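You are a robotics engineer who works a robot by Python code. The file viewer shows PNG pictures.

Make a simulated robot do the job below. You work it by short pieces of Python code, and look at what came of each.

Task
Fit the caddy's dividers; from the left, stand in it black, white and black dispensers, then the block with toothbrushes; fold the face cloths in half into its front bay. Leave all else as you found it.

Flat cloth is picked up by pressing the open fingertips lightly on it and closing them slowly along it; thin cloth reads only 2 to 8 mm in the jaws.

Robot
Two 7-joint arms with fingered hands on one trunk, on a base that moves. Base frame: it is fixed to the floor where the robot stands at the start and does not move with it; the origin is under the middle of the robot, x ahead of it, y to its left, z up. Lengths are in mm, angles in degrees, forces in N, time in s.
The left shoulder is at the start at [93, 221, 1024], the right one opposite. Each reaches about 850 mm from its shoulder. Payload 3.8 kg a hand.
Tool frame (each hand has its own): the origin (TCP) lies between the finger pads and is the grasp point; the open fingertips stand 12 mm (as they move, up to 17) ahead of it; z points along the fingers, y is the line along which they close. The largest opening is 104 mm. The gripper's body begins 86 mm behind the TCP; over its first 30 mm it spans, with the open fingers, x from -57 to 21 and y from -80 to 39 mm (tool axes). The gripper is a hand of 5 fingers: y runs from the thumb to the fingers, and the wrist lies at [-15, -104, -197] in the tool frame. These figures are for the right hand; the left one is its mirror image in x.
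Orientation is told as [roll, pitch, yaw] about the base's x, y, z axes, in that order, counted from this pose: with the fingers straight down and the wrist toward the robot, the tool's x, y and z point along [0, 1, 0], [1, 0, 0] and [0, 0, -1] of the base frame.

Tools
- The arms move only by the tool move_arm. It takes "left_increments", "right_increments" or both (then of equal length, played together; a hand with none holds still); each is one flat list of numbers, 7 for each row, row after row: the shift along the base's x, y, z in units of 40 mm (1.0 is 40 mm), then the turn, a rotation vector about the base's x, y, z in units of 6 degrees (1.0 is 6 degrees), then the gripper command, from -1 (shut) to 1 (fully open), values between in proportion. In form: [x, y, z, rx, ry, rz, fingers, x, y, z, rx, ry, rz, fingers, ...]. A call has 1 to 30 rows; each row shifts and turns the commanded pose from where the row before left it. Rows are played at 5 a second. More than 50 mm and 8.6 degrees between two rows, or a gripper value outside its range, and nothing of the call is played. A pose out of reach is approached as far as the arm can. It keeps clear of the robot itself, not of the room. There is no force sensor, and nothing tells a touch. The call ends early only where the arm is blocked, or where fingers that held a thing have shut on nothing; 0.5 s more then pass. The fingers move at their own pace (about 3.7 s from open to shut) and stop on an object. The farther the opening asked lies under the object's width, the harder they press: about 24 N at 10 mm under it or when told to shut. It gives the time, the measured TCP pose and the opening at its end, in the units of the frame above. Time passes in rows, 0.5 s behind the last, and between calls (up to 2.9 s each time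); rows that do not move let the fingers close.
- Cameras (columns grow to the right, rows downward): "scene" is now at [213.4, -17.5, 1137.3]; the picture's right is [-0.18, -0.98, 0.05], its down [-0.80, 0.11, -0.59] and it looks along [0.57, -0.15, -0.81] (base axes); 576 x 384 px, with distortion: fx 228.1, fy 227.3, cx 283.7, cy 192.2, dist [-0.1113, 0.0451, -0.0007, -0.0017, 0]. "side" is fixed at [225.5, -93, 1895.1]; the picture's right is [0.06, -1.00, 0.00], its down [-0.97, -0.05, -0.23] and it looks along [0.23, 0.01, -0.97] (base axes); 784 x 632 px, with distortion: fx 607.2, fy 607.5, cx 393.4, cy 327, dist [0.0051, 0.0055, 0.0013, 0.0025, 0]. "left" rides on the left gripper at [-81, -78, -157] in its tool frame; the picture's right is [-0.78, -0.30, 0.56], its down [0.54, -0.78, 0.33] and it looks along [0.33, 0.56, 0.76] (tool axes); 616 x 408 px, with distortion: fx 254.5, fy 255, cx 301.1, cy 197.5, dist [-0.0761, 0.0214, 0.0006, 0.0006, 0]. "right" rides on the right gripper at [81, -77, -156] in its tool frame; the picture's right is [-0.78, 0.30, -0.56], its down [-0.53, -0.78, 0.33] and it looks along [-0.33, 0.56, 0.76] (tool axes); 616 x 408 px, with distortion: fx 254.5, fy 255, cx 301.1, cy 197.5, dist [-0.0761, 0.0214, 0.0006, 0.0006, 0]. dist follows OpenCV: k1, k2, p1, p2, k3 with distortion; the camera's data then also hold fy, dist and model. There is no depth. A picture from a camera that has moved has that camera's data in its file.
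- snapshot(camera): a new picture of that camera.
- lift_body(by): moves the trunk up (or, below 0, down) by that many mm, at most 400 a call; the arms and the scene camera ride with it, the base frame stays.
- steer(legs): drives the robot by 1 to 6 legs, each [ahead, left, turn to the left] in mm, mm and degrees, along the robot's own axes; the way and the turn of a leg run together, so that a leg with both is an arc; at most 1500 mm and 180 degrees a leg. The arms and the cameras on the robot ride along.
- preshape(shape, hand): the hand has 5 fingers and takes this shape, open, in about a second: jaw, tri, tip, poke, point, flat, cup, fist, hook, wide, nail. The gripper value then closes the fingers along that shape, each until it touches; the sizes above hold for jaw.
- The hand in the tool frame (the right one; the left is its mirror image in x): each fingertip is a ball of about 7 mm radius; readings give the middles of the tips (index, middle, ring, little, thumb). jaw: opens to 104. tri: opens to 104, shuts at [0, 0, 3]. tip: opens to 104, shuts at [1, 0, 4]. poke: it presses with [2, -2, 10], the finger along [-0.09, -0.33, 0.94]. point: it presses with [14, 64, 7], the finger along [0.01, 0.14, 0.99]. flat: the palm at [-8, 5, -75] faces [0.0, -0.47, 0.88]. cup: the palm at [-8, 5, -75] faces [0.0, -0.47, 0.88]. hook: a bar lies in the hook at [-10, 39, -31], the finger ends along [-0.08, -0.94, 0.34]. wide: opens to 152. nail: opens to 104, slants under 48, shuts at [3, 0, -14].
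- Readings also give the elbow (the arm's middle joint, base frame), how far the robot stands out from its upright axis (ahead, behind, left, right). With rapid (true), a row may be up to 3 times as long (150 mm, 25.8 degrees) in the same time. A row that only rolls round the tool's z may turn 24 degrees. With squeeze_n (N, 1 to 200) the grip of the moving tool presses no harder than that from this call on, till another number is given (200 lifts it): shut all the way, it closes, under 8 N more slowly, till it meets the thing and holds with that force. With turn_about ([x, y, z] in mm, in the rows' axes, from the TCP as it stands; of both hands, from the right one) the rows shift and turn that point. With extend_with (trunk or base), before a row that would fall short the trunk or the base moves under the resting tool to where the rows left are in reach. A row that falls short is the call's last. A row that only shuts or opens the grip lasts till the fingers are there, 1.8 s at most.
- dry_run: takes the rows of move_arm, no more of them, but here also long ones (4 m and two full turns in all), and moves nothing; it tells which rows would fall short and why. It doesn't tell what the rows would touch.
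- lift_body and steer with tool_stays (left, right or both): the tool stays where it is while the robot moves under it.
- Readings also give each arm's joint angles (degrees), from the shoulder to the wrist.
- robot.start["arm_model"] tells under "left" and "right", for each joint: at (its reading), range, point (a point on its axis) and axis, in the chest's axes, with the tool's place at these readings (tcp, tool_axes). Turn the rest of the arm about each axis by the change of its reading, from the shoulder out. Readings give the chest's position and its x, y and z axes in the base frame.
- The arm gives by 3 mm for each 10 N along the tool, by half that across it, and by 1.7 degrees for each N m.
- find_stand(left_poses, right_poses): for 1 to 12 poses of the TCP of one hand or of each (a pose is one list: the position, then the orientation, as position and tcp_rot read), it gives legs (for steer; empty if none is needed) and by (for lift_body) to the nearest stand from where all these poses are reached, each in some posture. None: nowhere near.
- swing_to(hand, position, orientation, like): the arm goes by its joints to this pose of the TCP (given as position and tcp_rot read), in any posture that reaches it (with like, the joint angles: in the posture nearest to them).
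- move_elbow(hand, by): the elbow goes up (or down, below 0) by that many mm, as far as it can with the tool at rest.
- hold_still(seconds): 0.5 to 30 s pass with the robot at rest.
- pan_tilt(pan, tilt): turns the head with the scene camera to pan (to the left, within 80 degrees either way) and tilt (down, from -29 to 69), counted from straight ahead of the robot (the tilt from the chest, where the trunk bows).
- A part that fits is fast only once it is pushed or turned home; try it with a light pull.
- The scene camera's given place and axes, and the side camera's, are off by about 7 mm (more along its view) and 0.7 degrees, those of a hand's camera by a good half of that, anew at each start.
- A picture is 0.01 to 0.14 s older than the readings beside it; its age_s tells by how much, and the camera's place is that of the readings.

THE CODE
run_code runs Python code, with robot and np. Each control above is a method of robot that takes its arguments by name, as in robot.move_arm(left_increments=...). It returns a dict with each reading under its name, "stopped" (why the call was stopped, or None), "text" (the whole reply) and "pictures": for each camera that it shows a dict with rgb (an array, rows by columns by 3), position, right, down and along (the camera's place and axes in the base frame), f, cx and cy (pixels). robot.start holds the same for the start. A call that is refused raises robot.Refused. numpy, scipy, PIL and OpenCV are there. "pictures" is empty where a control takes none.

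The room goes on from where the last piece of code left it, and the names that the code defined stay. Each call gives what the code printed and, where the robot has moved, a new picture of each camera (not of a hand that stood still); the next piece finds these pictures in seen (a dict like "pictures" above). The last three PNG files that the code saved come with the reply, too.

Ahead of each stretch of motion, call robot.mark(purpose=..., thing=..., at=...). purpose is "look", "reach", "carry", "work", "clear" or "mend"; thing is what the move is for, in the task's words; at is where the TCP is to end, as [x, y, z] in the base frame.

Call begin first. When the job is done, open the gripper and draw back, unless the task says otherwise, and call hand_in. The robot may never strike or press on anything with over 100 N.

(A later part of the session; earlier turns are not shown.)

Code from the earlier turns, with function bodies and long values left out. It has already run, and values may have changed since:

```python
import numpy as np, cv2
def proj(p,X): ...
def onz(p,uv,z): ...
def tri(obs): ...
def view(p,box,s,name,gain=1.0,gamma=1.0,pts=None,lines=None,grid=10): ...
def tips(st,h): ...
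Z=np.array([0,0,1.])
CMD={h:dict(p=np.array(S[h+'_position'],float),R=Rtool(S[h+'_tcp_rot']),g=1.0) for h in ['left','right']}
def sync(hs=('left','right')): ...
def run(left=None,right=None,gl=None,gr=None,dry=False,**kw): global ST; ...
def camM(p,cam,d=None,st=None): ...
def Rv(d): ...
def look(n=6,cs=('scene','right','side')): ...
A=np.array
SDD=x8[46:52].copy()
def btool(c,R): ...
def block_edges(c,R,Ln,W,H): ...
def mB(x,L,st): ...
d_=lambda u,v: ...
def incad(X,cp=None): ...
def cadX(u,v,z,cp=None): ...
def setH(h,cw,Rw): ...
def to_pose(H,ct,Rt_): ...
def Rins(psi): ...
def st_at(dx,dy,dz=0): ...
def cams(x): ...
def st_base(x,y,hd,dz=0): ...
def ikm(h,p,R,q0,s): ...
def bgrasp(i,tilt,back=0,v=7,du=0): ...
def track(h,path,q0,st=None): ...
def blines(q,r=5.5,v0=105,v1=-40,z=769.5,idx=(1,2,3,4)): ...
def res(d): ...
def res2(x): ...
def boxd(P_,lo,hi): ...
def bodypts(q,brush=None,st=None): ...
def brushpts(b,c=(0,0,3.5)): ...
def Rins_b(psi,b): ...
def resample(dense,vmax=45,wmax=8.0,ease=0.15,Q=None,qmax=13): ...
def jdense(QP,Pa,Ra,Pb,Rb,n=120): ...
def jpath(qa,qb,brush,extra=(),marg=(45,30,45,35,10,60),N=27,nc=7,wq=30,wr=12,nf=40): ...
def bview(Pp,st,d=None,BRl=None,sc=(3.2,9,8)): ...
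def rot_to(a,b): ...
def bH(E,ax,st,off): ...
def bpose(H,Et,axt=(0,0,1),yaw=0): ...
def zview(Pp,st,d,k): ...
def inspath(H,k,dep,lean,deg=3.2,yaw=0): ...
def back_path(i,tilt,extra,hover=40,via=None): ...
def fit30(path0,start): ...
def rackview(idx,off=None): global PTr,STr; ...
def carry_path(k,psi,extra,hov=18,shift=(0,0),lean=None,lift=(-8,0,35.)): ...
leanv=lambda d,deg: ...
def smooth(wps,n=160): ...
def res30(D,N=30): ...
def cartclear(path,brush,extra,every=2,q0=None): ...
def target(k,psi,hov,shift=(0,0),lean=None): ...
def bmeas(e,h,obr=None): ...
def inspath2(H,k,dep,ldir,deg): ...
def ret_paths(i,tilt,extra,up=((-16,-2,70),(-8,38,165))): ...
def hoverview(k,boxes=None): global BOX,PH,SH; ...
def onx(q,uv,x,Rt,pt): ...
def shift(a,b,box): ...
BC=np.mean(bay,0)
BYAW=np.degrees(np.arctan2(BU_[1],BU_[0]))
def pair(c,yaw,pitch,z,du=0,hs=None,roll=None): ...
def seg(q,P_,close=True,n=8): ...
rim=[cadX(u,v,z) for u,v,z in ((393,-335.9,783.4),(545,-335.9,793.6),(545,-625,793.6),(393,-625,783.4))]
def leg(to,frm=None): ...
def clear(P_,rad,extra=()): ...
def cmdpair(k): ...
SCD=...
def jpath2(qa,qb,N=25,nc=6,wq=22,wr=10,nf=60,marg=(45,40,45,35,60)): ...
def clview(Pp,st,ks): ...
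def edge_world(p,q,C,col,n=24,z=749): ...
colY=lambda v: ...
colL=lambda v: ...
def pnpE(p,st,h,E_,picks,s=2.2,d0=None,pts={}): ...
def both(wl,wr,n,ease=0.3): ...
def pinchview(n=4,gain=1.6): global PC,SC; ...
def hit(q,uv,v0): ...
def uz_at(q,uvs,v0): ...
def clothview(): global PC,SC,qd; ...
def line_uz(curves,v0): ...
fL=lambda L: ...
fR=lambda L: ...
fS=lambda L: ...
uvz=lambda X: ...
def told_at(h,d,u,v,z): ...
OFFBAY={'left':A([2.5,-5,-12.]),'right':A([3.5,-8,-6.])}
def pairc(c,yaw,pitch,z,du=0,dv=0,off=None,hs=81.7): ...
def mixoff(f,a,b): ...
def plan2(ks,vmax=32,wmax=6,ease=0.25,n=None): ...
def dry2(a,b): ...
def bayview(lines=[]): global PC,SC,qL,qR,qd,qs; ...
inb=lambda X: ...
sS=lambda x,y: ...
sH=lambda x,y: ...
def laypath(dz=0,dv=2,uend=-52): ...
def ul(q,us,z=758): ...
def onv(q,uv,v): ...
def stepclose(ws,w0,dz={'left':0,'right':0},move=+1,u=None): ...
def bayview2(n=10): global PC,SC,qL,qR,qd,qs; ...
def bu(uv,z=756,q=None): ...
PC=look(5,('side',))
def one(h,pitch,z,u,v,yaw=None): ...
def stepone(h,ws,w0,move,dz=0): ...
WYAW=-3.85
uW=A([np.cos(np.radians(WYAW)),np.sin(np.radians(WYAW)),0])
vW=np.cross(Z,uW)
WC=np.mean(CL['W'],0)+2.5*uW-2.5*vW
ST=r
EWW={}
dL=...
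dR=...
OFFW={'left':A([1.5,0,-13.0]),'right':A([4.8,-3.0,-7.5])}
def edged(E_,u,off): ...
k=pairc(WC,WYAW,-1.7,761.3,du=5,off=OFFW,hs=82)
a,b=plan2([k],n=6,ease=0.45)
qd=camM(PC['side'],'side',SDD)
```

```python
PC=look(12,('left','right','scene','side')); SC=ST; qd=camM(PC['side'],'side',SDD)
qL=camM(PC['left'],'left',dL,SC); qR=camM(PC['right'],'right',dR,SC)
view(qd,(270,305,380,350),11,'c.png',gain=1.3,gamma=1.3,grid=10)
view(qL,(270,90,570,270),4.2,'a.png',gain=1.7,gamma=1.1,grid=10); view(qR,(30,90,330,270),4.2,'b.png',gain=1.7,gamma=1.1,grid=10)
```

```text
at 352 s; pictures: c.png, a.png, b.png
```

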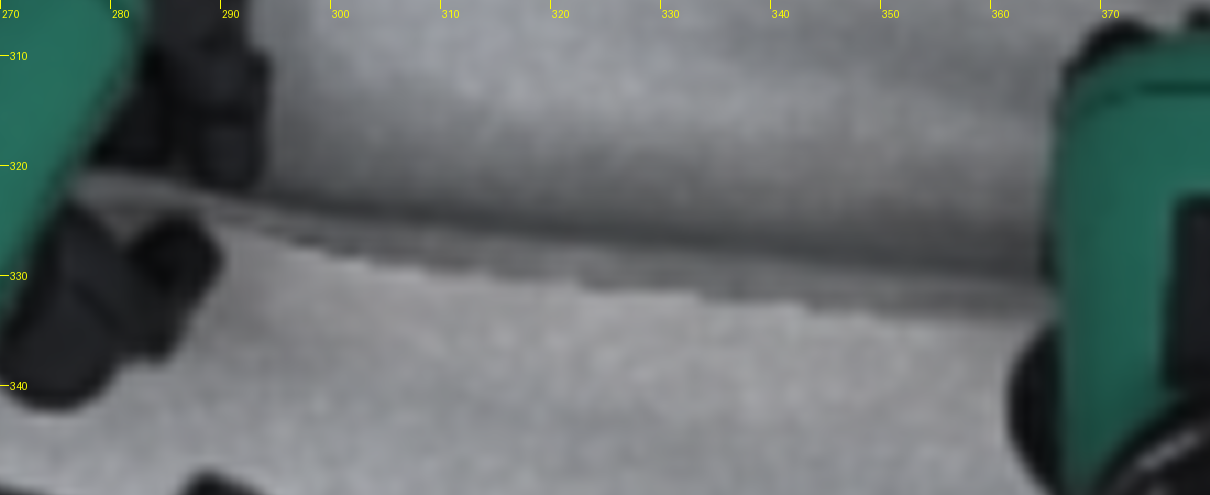

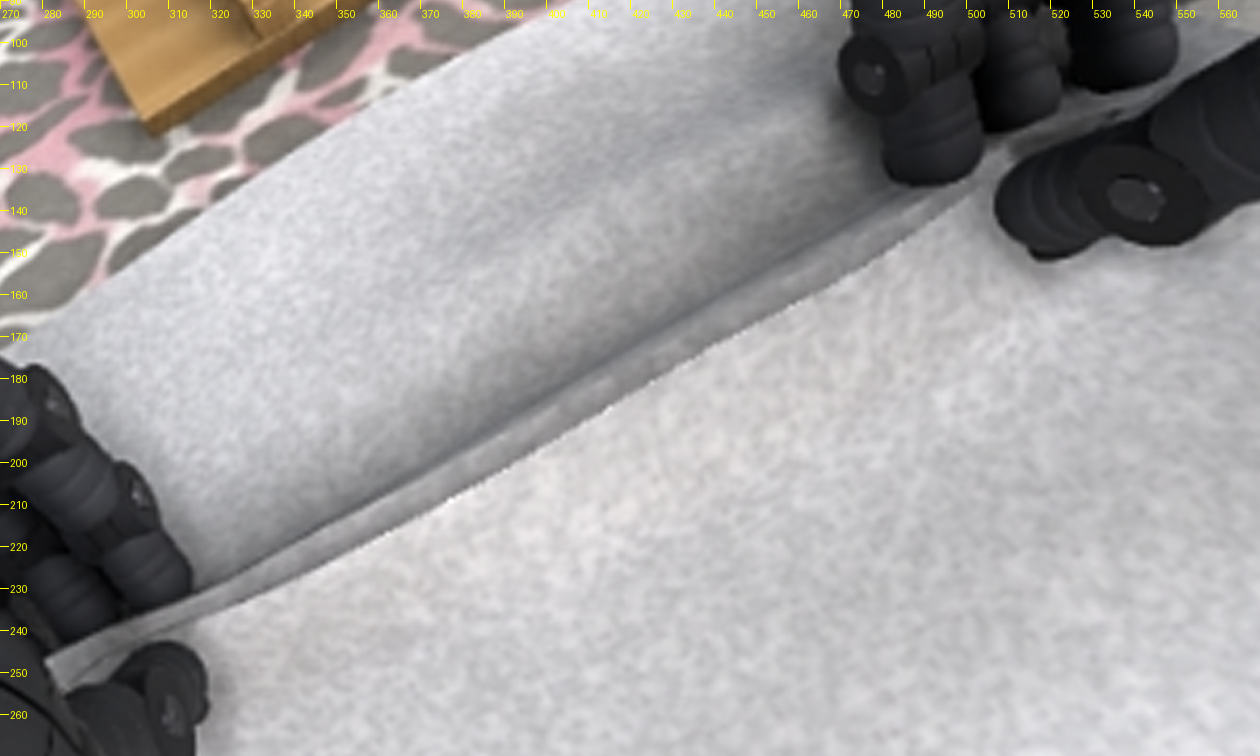

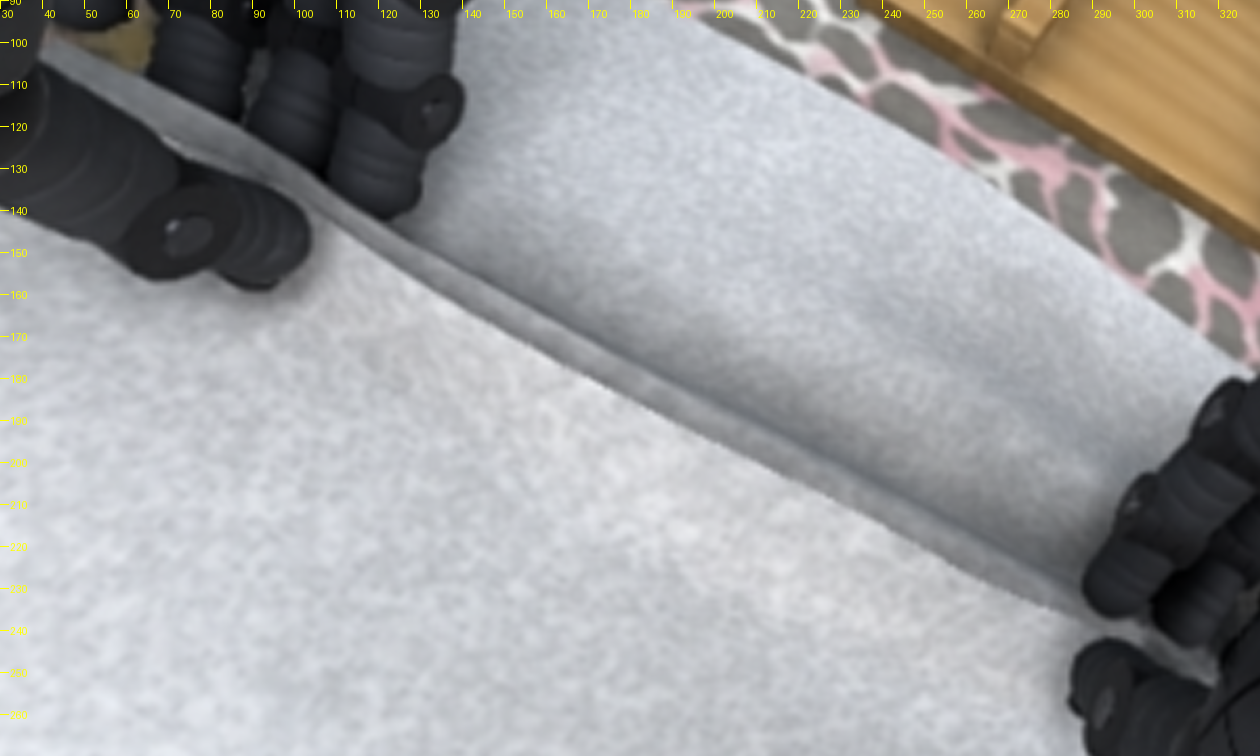

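```python
def cross(qa,pa,qb,Lb):
    Lb=A(Lb,float); best=None
    for z in np.arange(745,800,0.25):
        X=onz(qa,pa,z); uv=proj(qb,X)[0]; d=abs(np.interp(uv[0],Lb[:,0],Lb[:,1])-uv[1])
        if best is None or d<best[0]: best=(d,X)
    return best[1]
iw=lambda X: np.round([(X-WC)@uW,(X-WC)@vW,X[2]],1).tolist()
fs=[(270+x/11,305+y/11) for x,y in ((230,226),(330,255),(450,274),(600,290),(750,302),(900,316),(1030,322))]
bs=[(270+x/11,305+y/11) for x,y in ((230,193),(330,213),(450,228),(600,243),(750,258),(900,272),(1030,285))]
fL=[(270+x/4.2,90+y/4.2) for x,y in ((140,635),(250,602),(400,527),(550,442),(700,352),(850,272),(975,193))]
bL=[(270+x/4.2,90+y/4.2) for x,y in ((50,658),(190,592),(330,523),(480,440),(620,358),(760,275),(895,193))]
fR=[(30+x/4.2,90+y/4.2) for x,y in ((305,203),(450,305),(600,385),(750,460),(900,533),(1080,615))]
bR=[(30+x/4.2,90+y/4.2) for x,y in ((250,133),(390,223),(550,322),(700,400),(850,478),(1000,555),(1085,597))]
for p in fs: print('front',iw(cross(qd,p,qL,fL)),iw(cross(qd,p,qR,fR)))
for p in bs: print('rear',iw(cross(qd,p,qL,bL)),iw(cross(qd,p,qR,bR)))
for h in ('left','right'): print(h,[iw(t+OFFW[h]) for t in tips(ST,h)])
```

```text
front [5.5, 72.2, 765.5] [6.2, 72.9, 762.5]
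front [2.2, 53.8, 767.2] [2.8, 54.3, 764.5]
front [1.2, 32.3, 768.7] [2.1, 33.0, 764.5]
front [1.2, 5.8, 770.8] [2.6, 6.7, 764.5]
front [2.0, -20.5, 772.5] [3.9, -19.4, 763.5]
front [3.4, -46.2, 770.0] [4.4, -45.8, 765.2]
front [5.1, -68.7, 770.2] [6.5, -68.2, 763.8]
rear [12.1, 73.9, 762.2] [12.2, 74.0, 761.8]
rear [10.1, 55.4, 765.0] [10.8, 56.0, 761.8]
rear [10.3, 34.4, 764.2] [11.7, 35.5, 757.8]
rear [10.8, 7.9, 764.8] [12.4, 9.0, 757.2]
rear [11.0, -18.6, 766.8] [13.3, -17.3, 756.2]
rear [11.3, -45.0, 769.0] [14.4, -43.6, 755.0]
rear [13.1, -67.2, 763.2] [14.9, -66.6, 755.0]
left [[19.8, 74.7, 761.1], [21.5, 91.8, 759.6], [18.9, 108.2, 759.4], [19.8, 125.0, 769.5], [-0.6, 80.7, 763.8]]
right [[18.5, -75.3, 761.2], [19.6, -92.4, 758.6], [18.0, -109.2, 757.4], [18.4, -124.8, 768.6], [-0.3, -80.5, 763.4]]
at 352 s; pictures: none, as the robot has not moved
```

```python
stepclose([12,8,4,0,0],16,move=0)
print(ST['left_width'],ST['right_width'])
pinchview(gain=1.3)
```

```text
t 353.5 stopped None base [-149.8, -111.5, -3.2] chest [-97.2, -116.5, 1036.8]
left [480.8, 127.7, 776.9] [-9.2, -1.9, -4.1] w 10.0 err [ 0.6 -0.6  2.4] q [101.2, 69.6, -92.8, 103.6, 66.7, -46.4, 45.4] elb [98.9, 356.9, 1011.1]
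right [465.9, -31.2, 770.9] [9.5, -2.1, -3.2] w 7.2 err [-0.   1.1  3. ] q [96.1, 8.6, -88.2, 82.5, 42.6, -71.3, 83.2] elb [215.0, -370.9, 971.0]
10.0 7.2
at 354 s; pictures: scene, right, left, side, a.png, b.png
```

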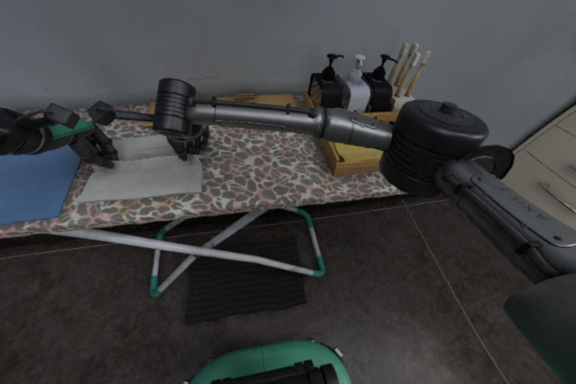

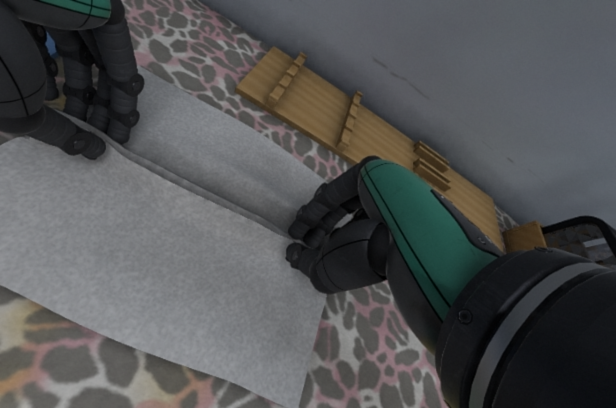

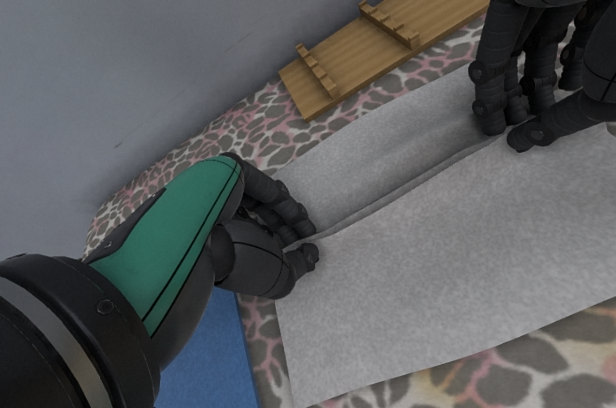

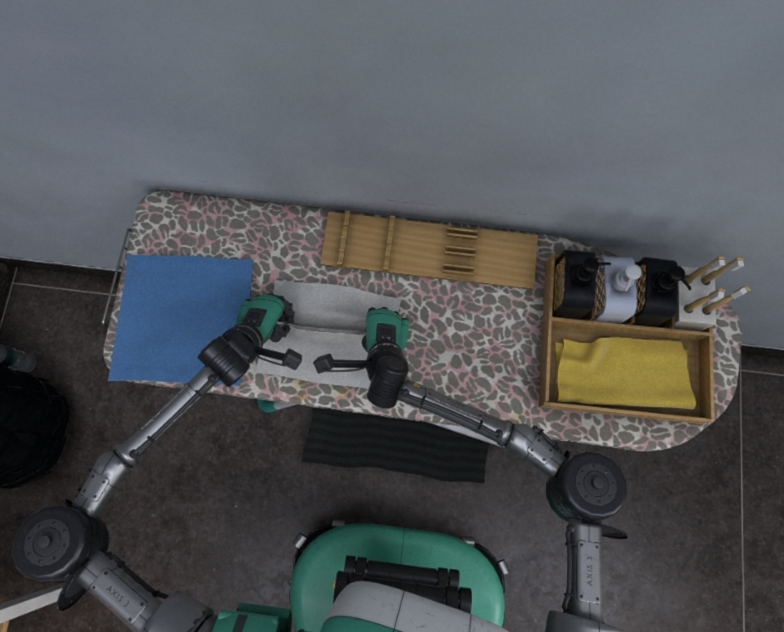

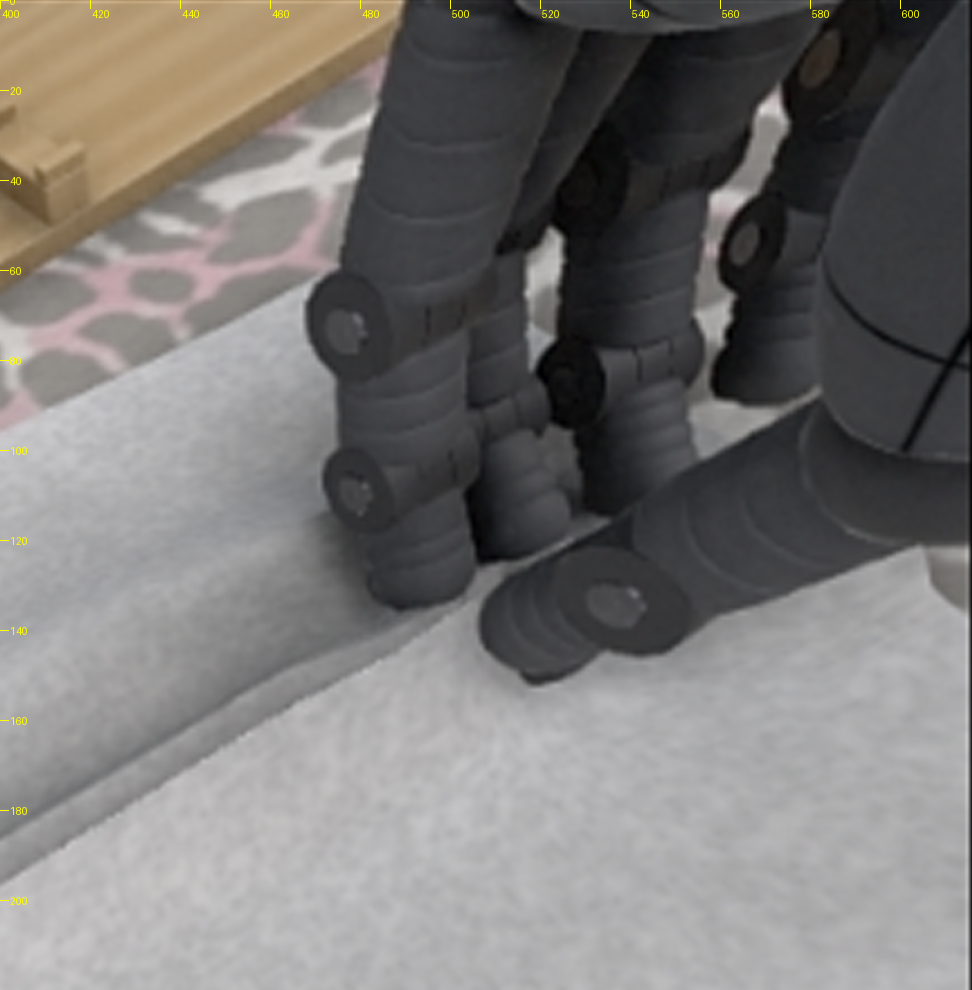

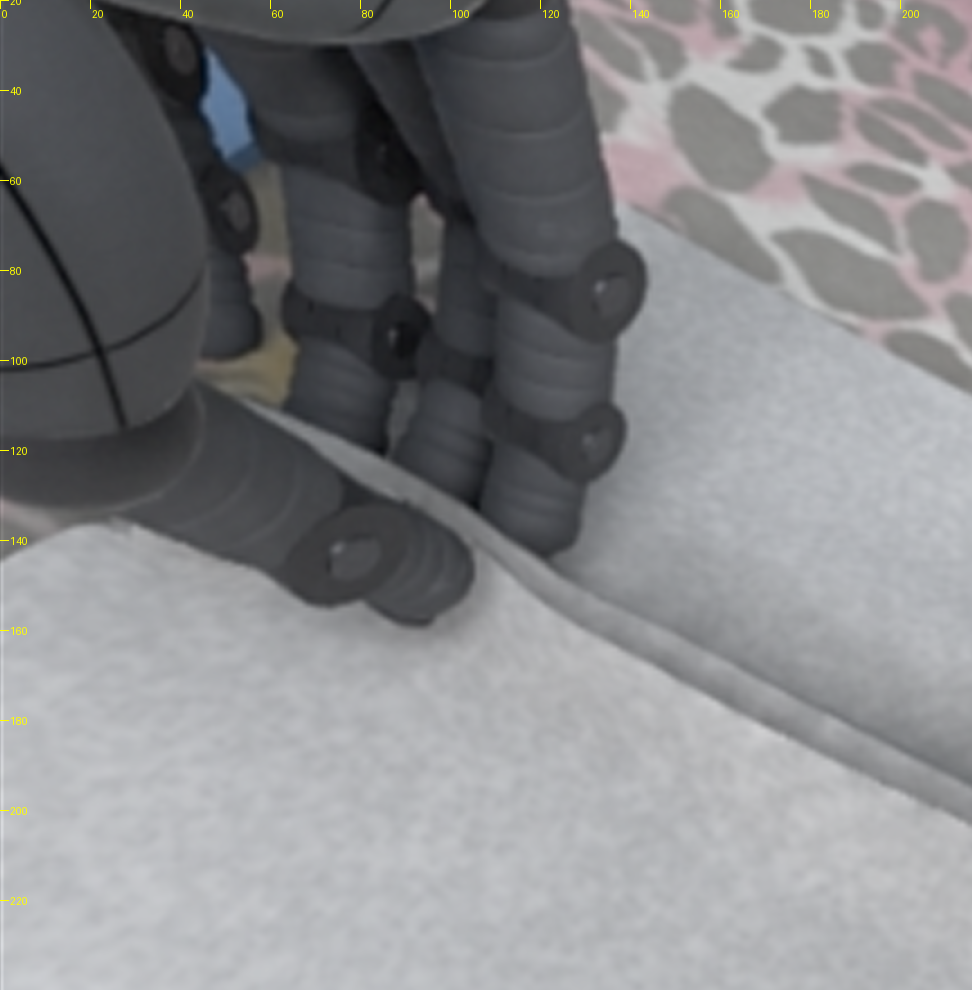

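```python
k=pairc(WC,WYAW,-3,812,du=6,off=OFFW,hs=82)
robot.mark(purpose='carry',thing='white face cloth',at=[float(x) for x in k['right'][0]])
a,b=plan2([k],n=6,ease=0.45)
run(left=a,right=b)
PC=look(5,('left','right','scene','side')); SC=ST; qd=camM(PC['side'],'side',SDD)
view(qd,(240,255,415,420),6.2,'c.png',gain=1.3,gamma=1.1,grid=10,pts=np.concatenate([proj(qd,e[::3]) for e in EWW.values()]))
view(PC['left'],(216,20,616,408),2.6,'a.png',gain=1.5,gamma=1.0,grid=20); view(PC['right'],(0,20,400,408),2.6,'b.png',gain=1.5,gamma=1.0,grid=20)
```

```text
t 355.3 stopped None base [-149.8, -111.5, -3.2] chest [-96.9, -116.4, 1037.4]
left [481.2, 128.4, 825.4] [-9.1, -3.0, -3.9] w 9.4 err [-0.   0.1  0.4] q [107.3, 70.9, -92.7, 105.4, 70.2, -50.8, 44.2] elb [94.0, 360.1, 1026.1]
right [467.3, -31.4, 819.7] [9.4, -3.1, -3.2] w 4.9 err [0.4 1.  0.2] q [100.3, 9.0, -85.6, 84.3, 45.8, -74.8, 81.8] elb [218.1, -374.1, 994.9]
at 355 s; pictures: scene, right, left, side, c.png, a.png, b.png
```

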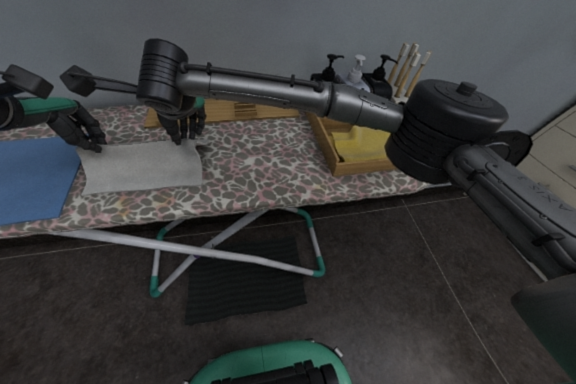

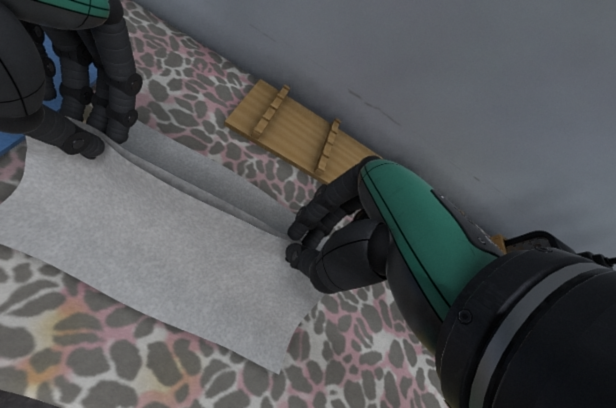

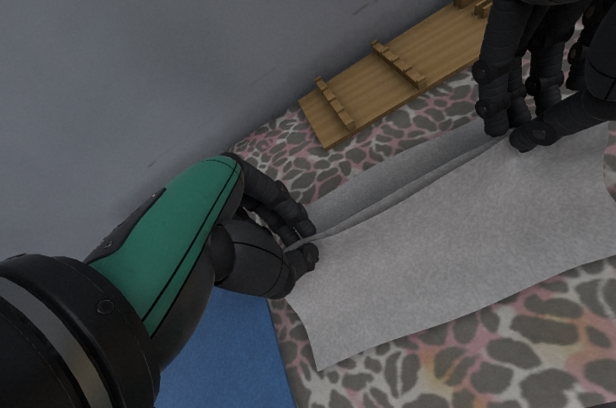

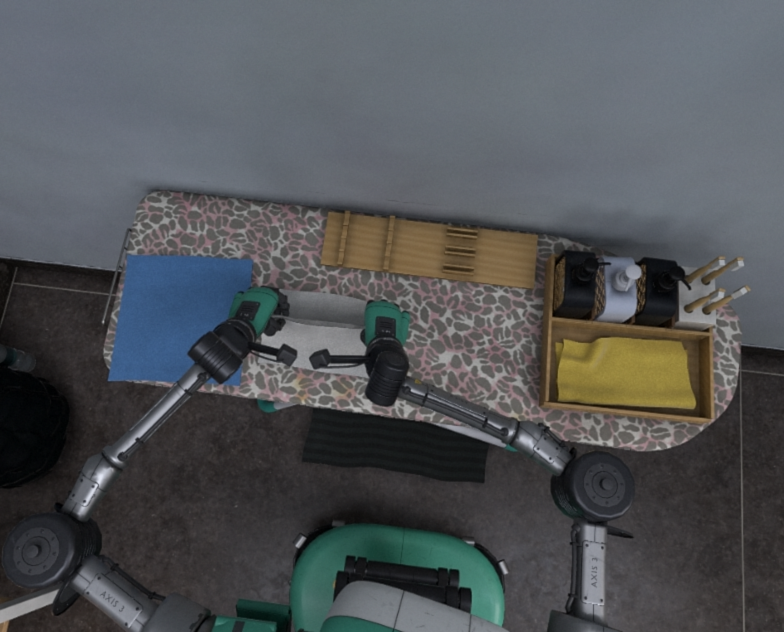

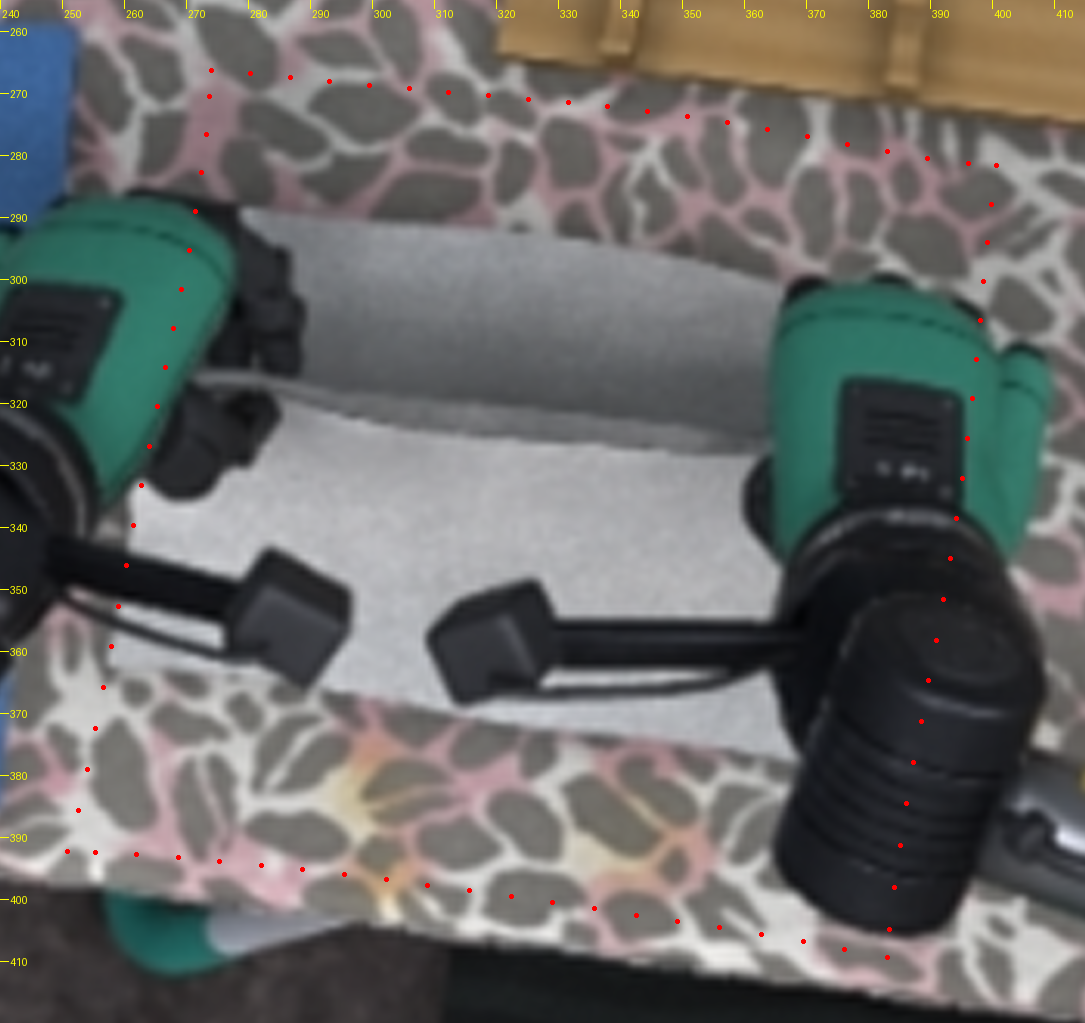

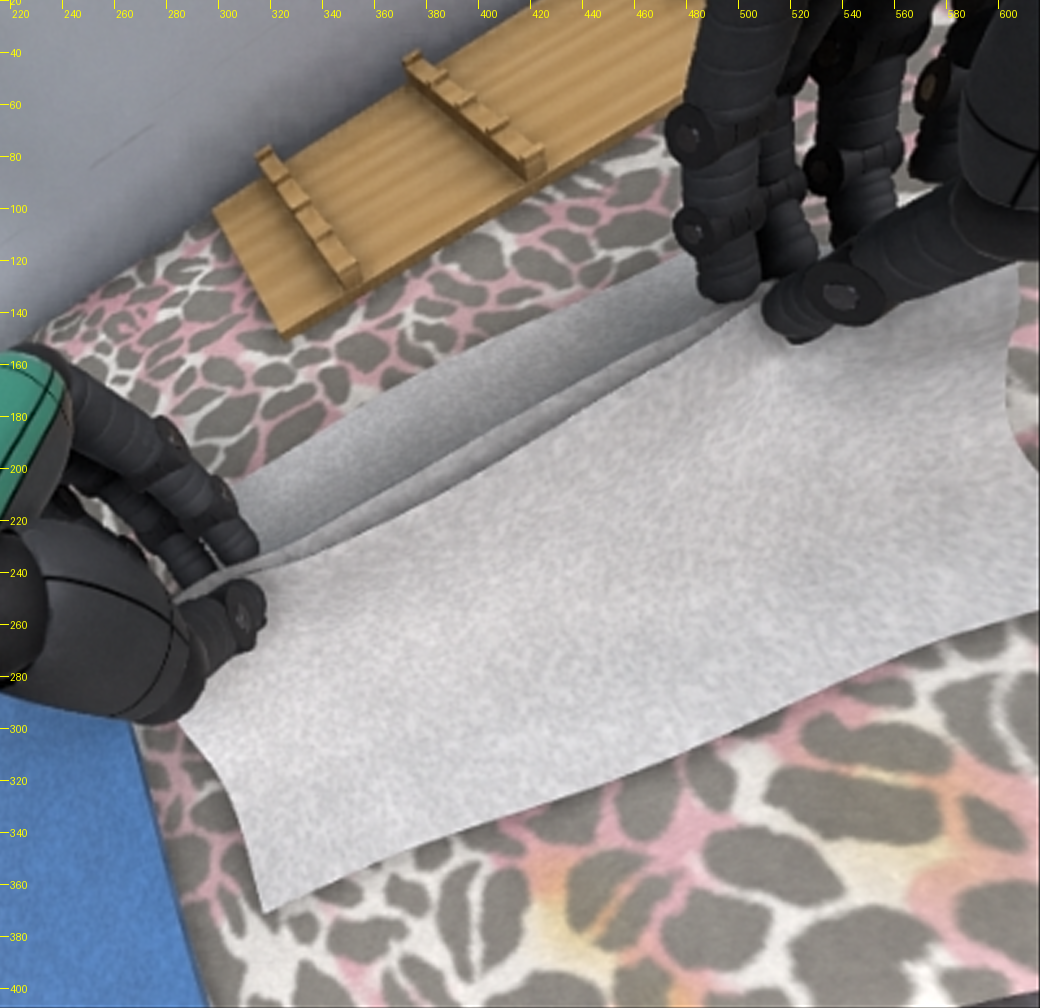

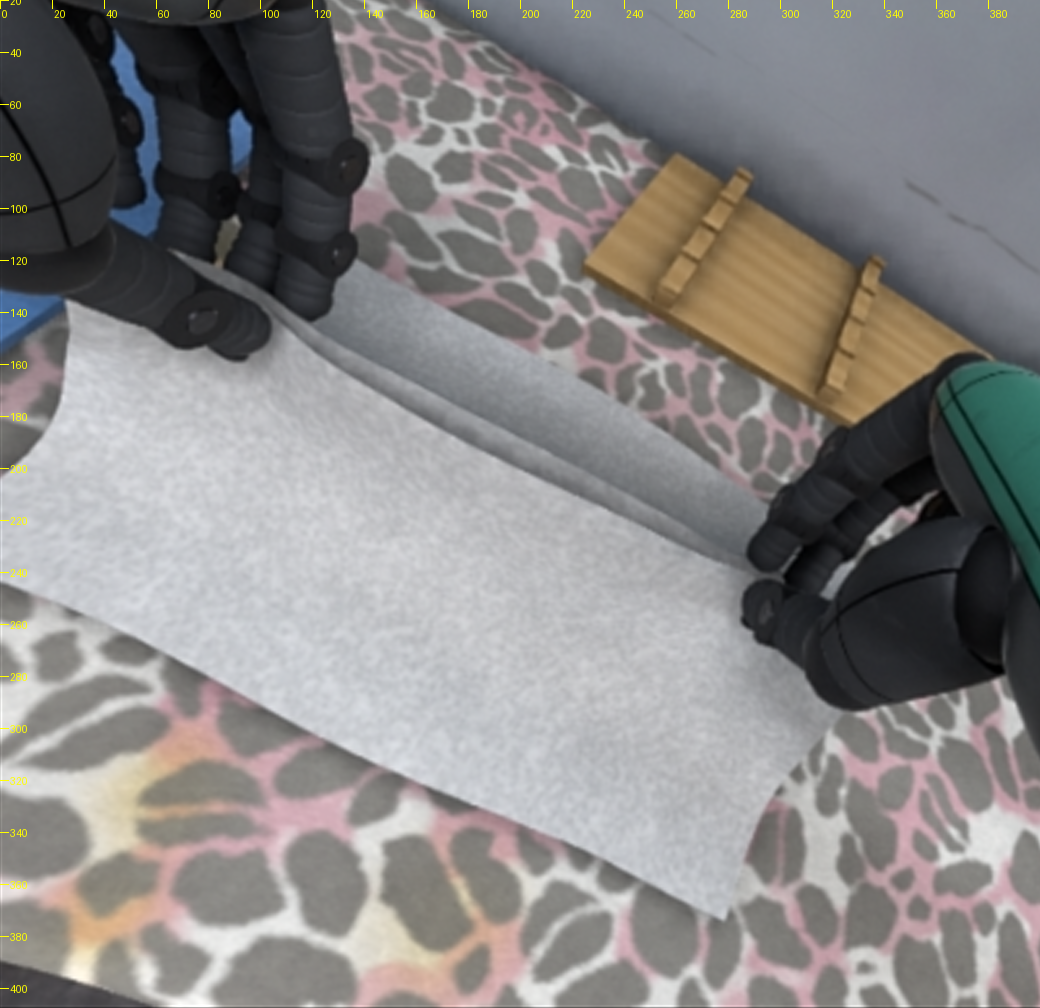

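```python
BAYST=(-163.2,-391.6,-3.3)
def asbay(k):
    """the pose that rides to k when the base drives to the bay stand"""
    x,y,hd=ST['robot x, y, heading']; Rz=Rv([0,0,hd-BAYST[2]])
    return {h:(Rz@(k[h][0]-A([BAYST[0],BAYST[1],0]))+A([x,y,0]),Rz@k[h][1]) for h in k}
K1=asbay(pairc(BC,BYAW,-18,925,du=8,dv=0,hs=82.3))
ks=[pairc(WC,WYAW,-6,880,du=6,dv=-8,off=OFFW,hs=82),pairc(WC,WYAW,-12,915,du=0,dv=-90,off=OFFW,hs=82),K1]
for k in ks: print(np.round(np.linalg.norm(k['left'][0]-k['right'][0]),1),np.round(k['left'][0]-k['right'][0],1))
a,b=plan2(ks,vmax=26,ease=0.3); print(len(a))
run(left=a,right=b,dry=True)
robot.mark(purpose='carry',thing='white face cloth',at=[float(x) for x in K1['right'][0]])
run(left=a,right=b)
```

```text
161.4 [ 14.3 160.6   5.5]
161.4 [ 14.3 160.6   5.5]
161.8 [  7.6 161.5   6. ]
20
every row is in reach
left fingertips at the last pose, as now bent (base frame): [[468.0, -150.0, 938.0], [470.0, -134.0, 937.0], [467.0, -116.0, 935.0], [466.0, -100.0, 945.0], [451.0, -143.0, 934.0]]
right fingertips at the last pose, as now bent (base frame): [[460.0, -300.0, 932.0], [459.0, -316.0, 929.0], [454.0, -333.0, 929.0], [452.0, -350.0, 938.0], [443.0, -305.0, 928.0]]
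t 359.7 stopped None base [-149.8, -111.5, -3.2] chest [-96.1, -116.6, 1035.7]
left [455.3, -144.5, 936.5] [-8.8, -17.9, -2.7] w 8.8 err [-0.3  0.1 -0.5] q [115.9, 34.3, -88.6, 111.3, 46.1, -75.2, 85.6] elb [218.1, 226.1, 1064.9]
right [447.9, -305.9, 930.8] [9.3, -18.3, -1.8] w 4.5 err [-0.1  0.2 -0.2] q [104.1, 62.2, -76.8, 119.9, 50.9, -62.7, 65.3] elb [74.9, -593.1, 1022.9]
at 360 s; pictures: scene, right, left, side
```

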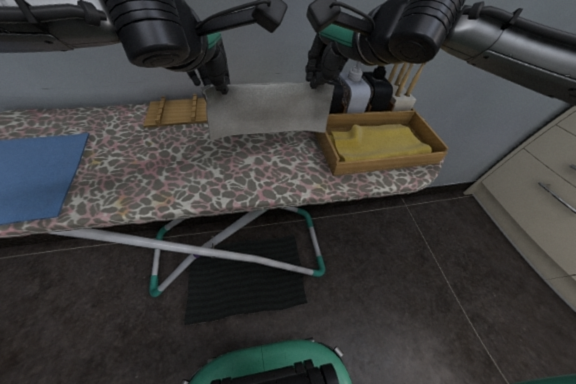

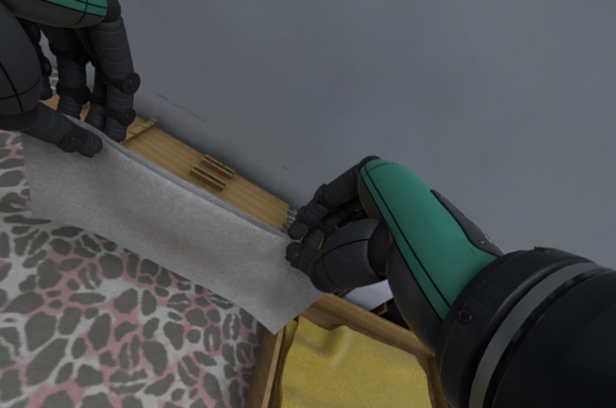

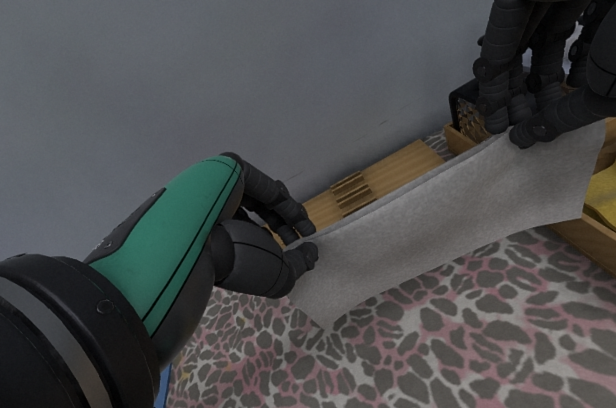

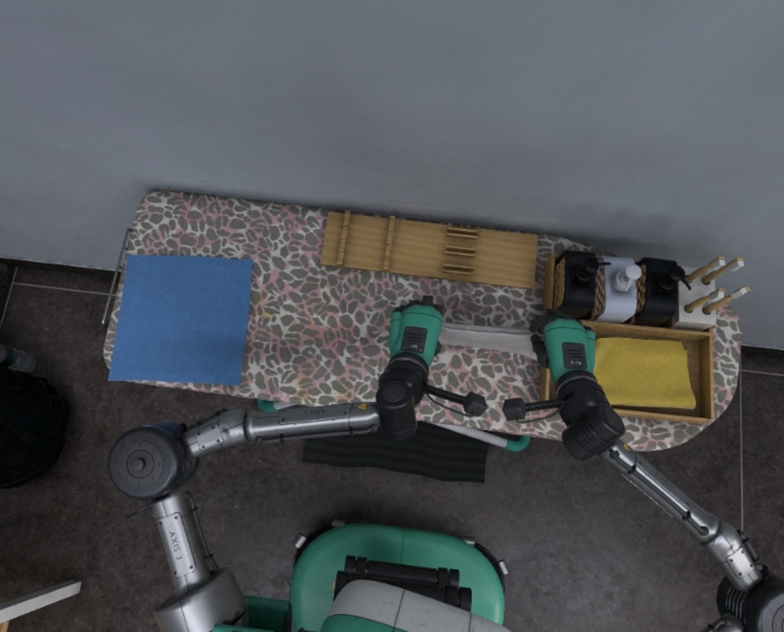

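```python
kk=pairc(BC,BYAW,-18,925,du=8,dv=0,hs=82.3)
robot.mark(purpose='carry',thing='white face cloth',at=[float(x) for x in kk['right'][0]])
r=robot.steer(legs=[leg(BAYST)]); ST=r; 
old={h:dict(CMD[h]) for h in CMD}; sync(); print(r['stopped'],r['robot x, y, heading'],r['left_position'],r['right_position'],r['left_width'],r['right_width'])
for h in kk: print(np.round(A(r[h+'_position'])-kk[h][0],1))
```

```text
None [-161.8, -397.0, -4.1] [440.1, -430.0, 936.0] [431.9, -591.5, 930.4] 8.8 4.5
[-2.1 -4.3 -1. ]
[-2.4 -4.3 -0.6]
at 362 s; pictures: scene, right, left, side
```

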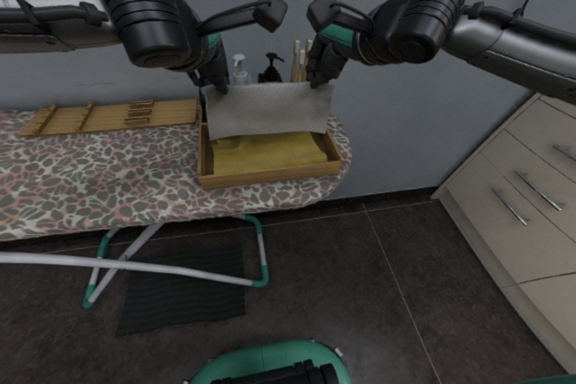

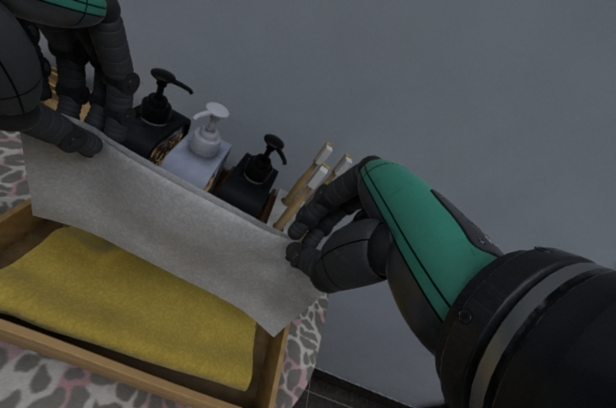

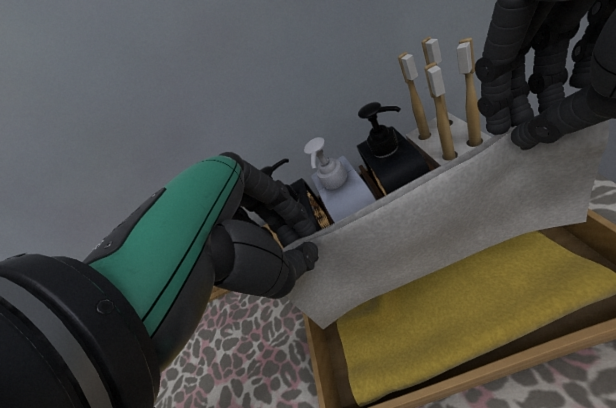

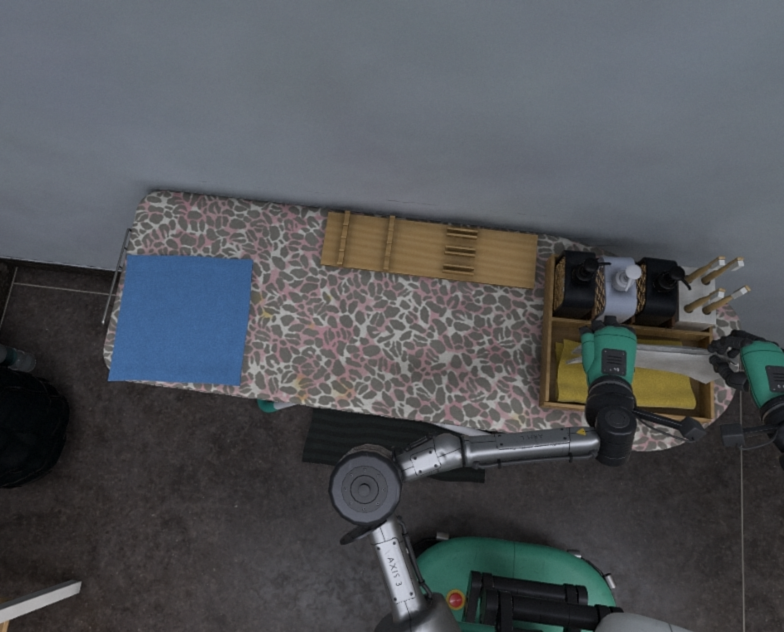

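```python
PC=look(3,('left','right','scene','side')); qd=camM(PC['side'],'side',SDD); qs=camM(PC['scene'],'scene',SCD); SC=ST
qL=camM(PC['left'],'left',np.r_[OFFBAY['left'],0.2,0.6,-0.4],SC); qR=camM(PC['right'],'right',np.r_[OFFBAY['right'],-0.4,-0.3,-0.5],SC)
view(qs,(180,50,370,200),6,'c.png',gain=1.4,gamma=0.9,grid=20,lines=[seg(qs,rim)])
view(qL,(0,0,616,408),2.1,'a.png',gain=1.4,gamma=0.8,lines=[seg(qL,rim)],grid=50); view(qR,(0,0,616,408),2.1,'b.png',gain=1.4,gamma=0.8,lines=[seg(qR,rim)],grid=50)
```

```text
at 365 s; pictures: c.png, a.png, b.png
```

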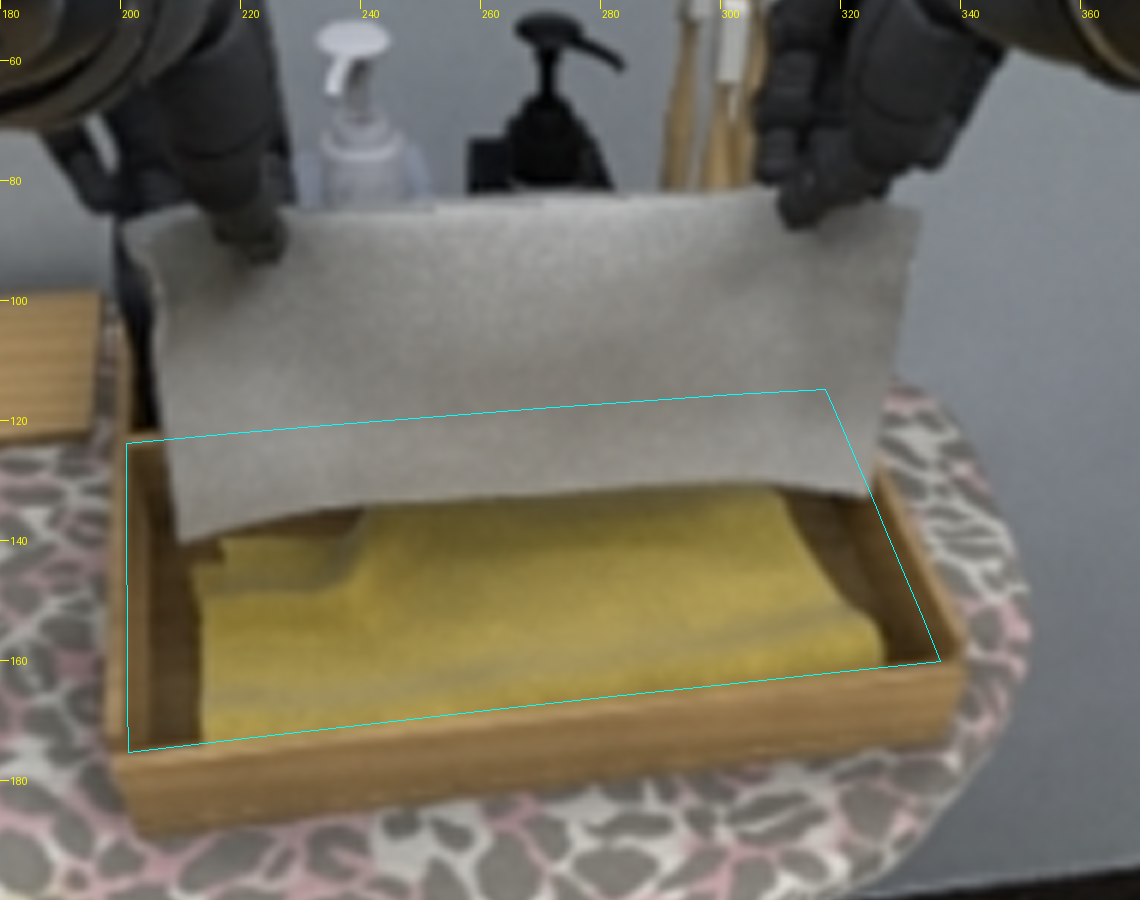

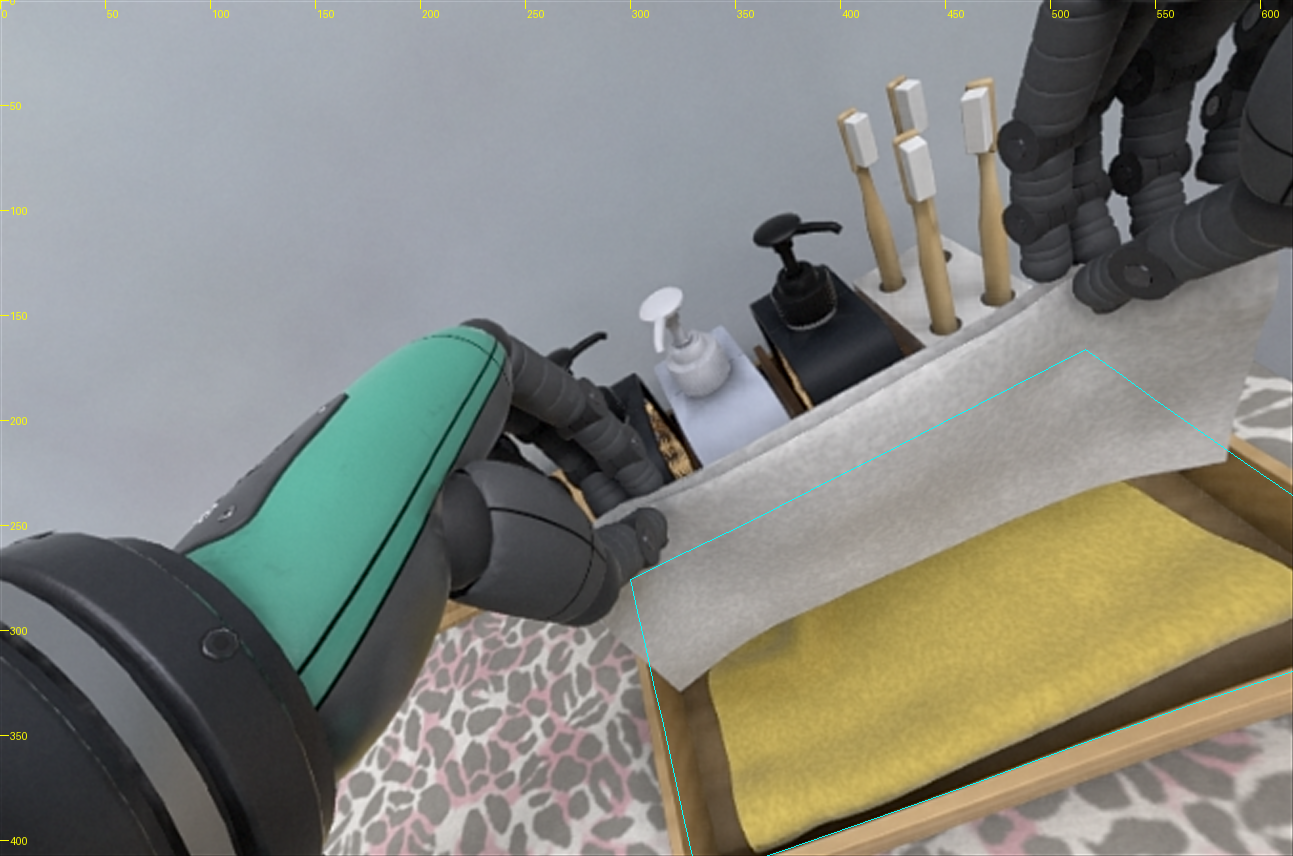

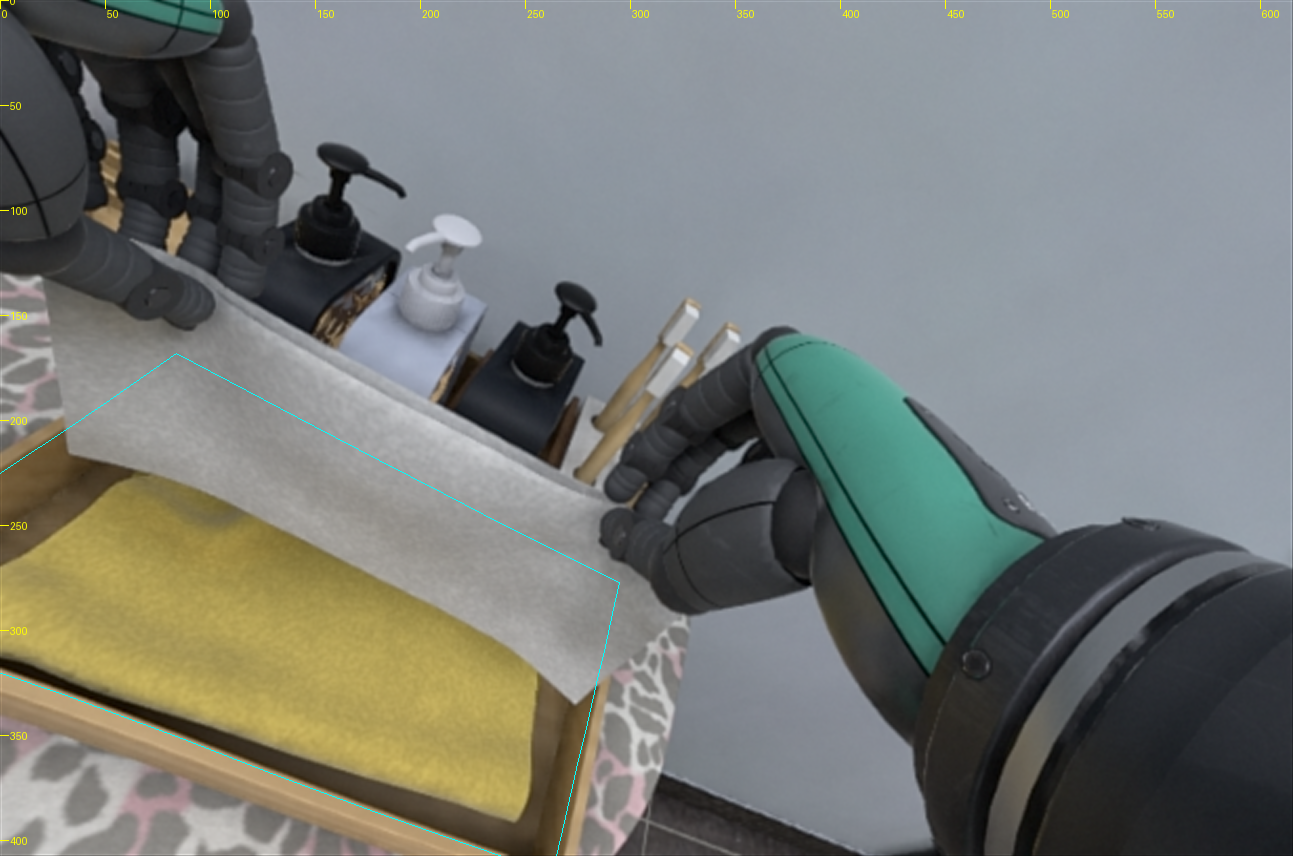

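```python
X,e=tri([(qs,A((180+178/6,50+543/6))),(qL,A((680,691))/2.1),(qR,A((69,453))/2.1)]); print('L',inb(X),e)
X,e=tri([(qs,A((180+867/6,50+496/6))),(qL,A((1227,461))/2.1),(qR,A((577,704))/2.1)]); print('R',inb(X),e)
for h in ('left','right'): print(h,inb(A(ST[h+'_position'])+OFFBAY[h]))
PD=look(6,('side',)); qd=camM(PD['side'],'side',SDD)
view(qd,(535,300,765,430),5.5,'c.png',gain=1.4,gamma=0.9,grid=10,pts=np.concatenate([proj(qd,tips(ST,h)+OFFBAY[h]) for h in ('left','right')]))
```

```text
L [-8.4, 121.4, 812.2] [array([0.2, 0.2]), array([-0.1, -0.5]), array([-0.9, -0.3])]
R [-14.3, -128.1, 810.8] [array([-0.7,  0.2]), array([ 0.9, -0.8]), array([0.6, 0.5])]
left [6.1, 78.0, 924.0]
right [5.8, -86.7, 924.4]
at 365 s; pictures: c.png
```

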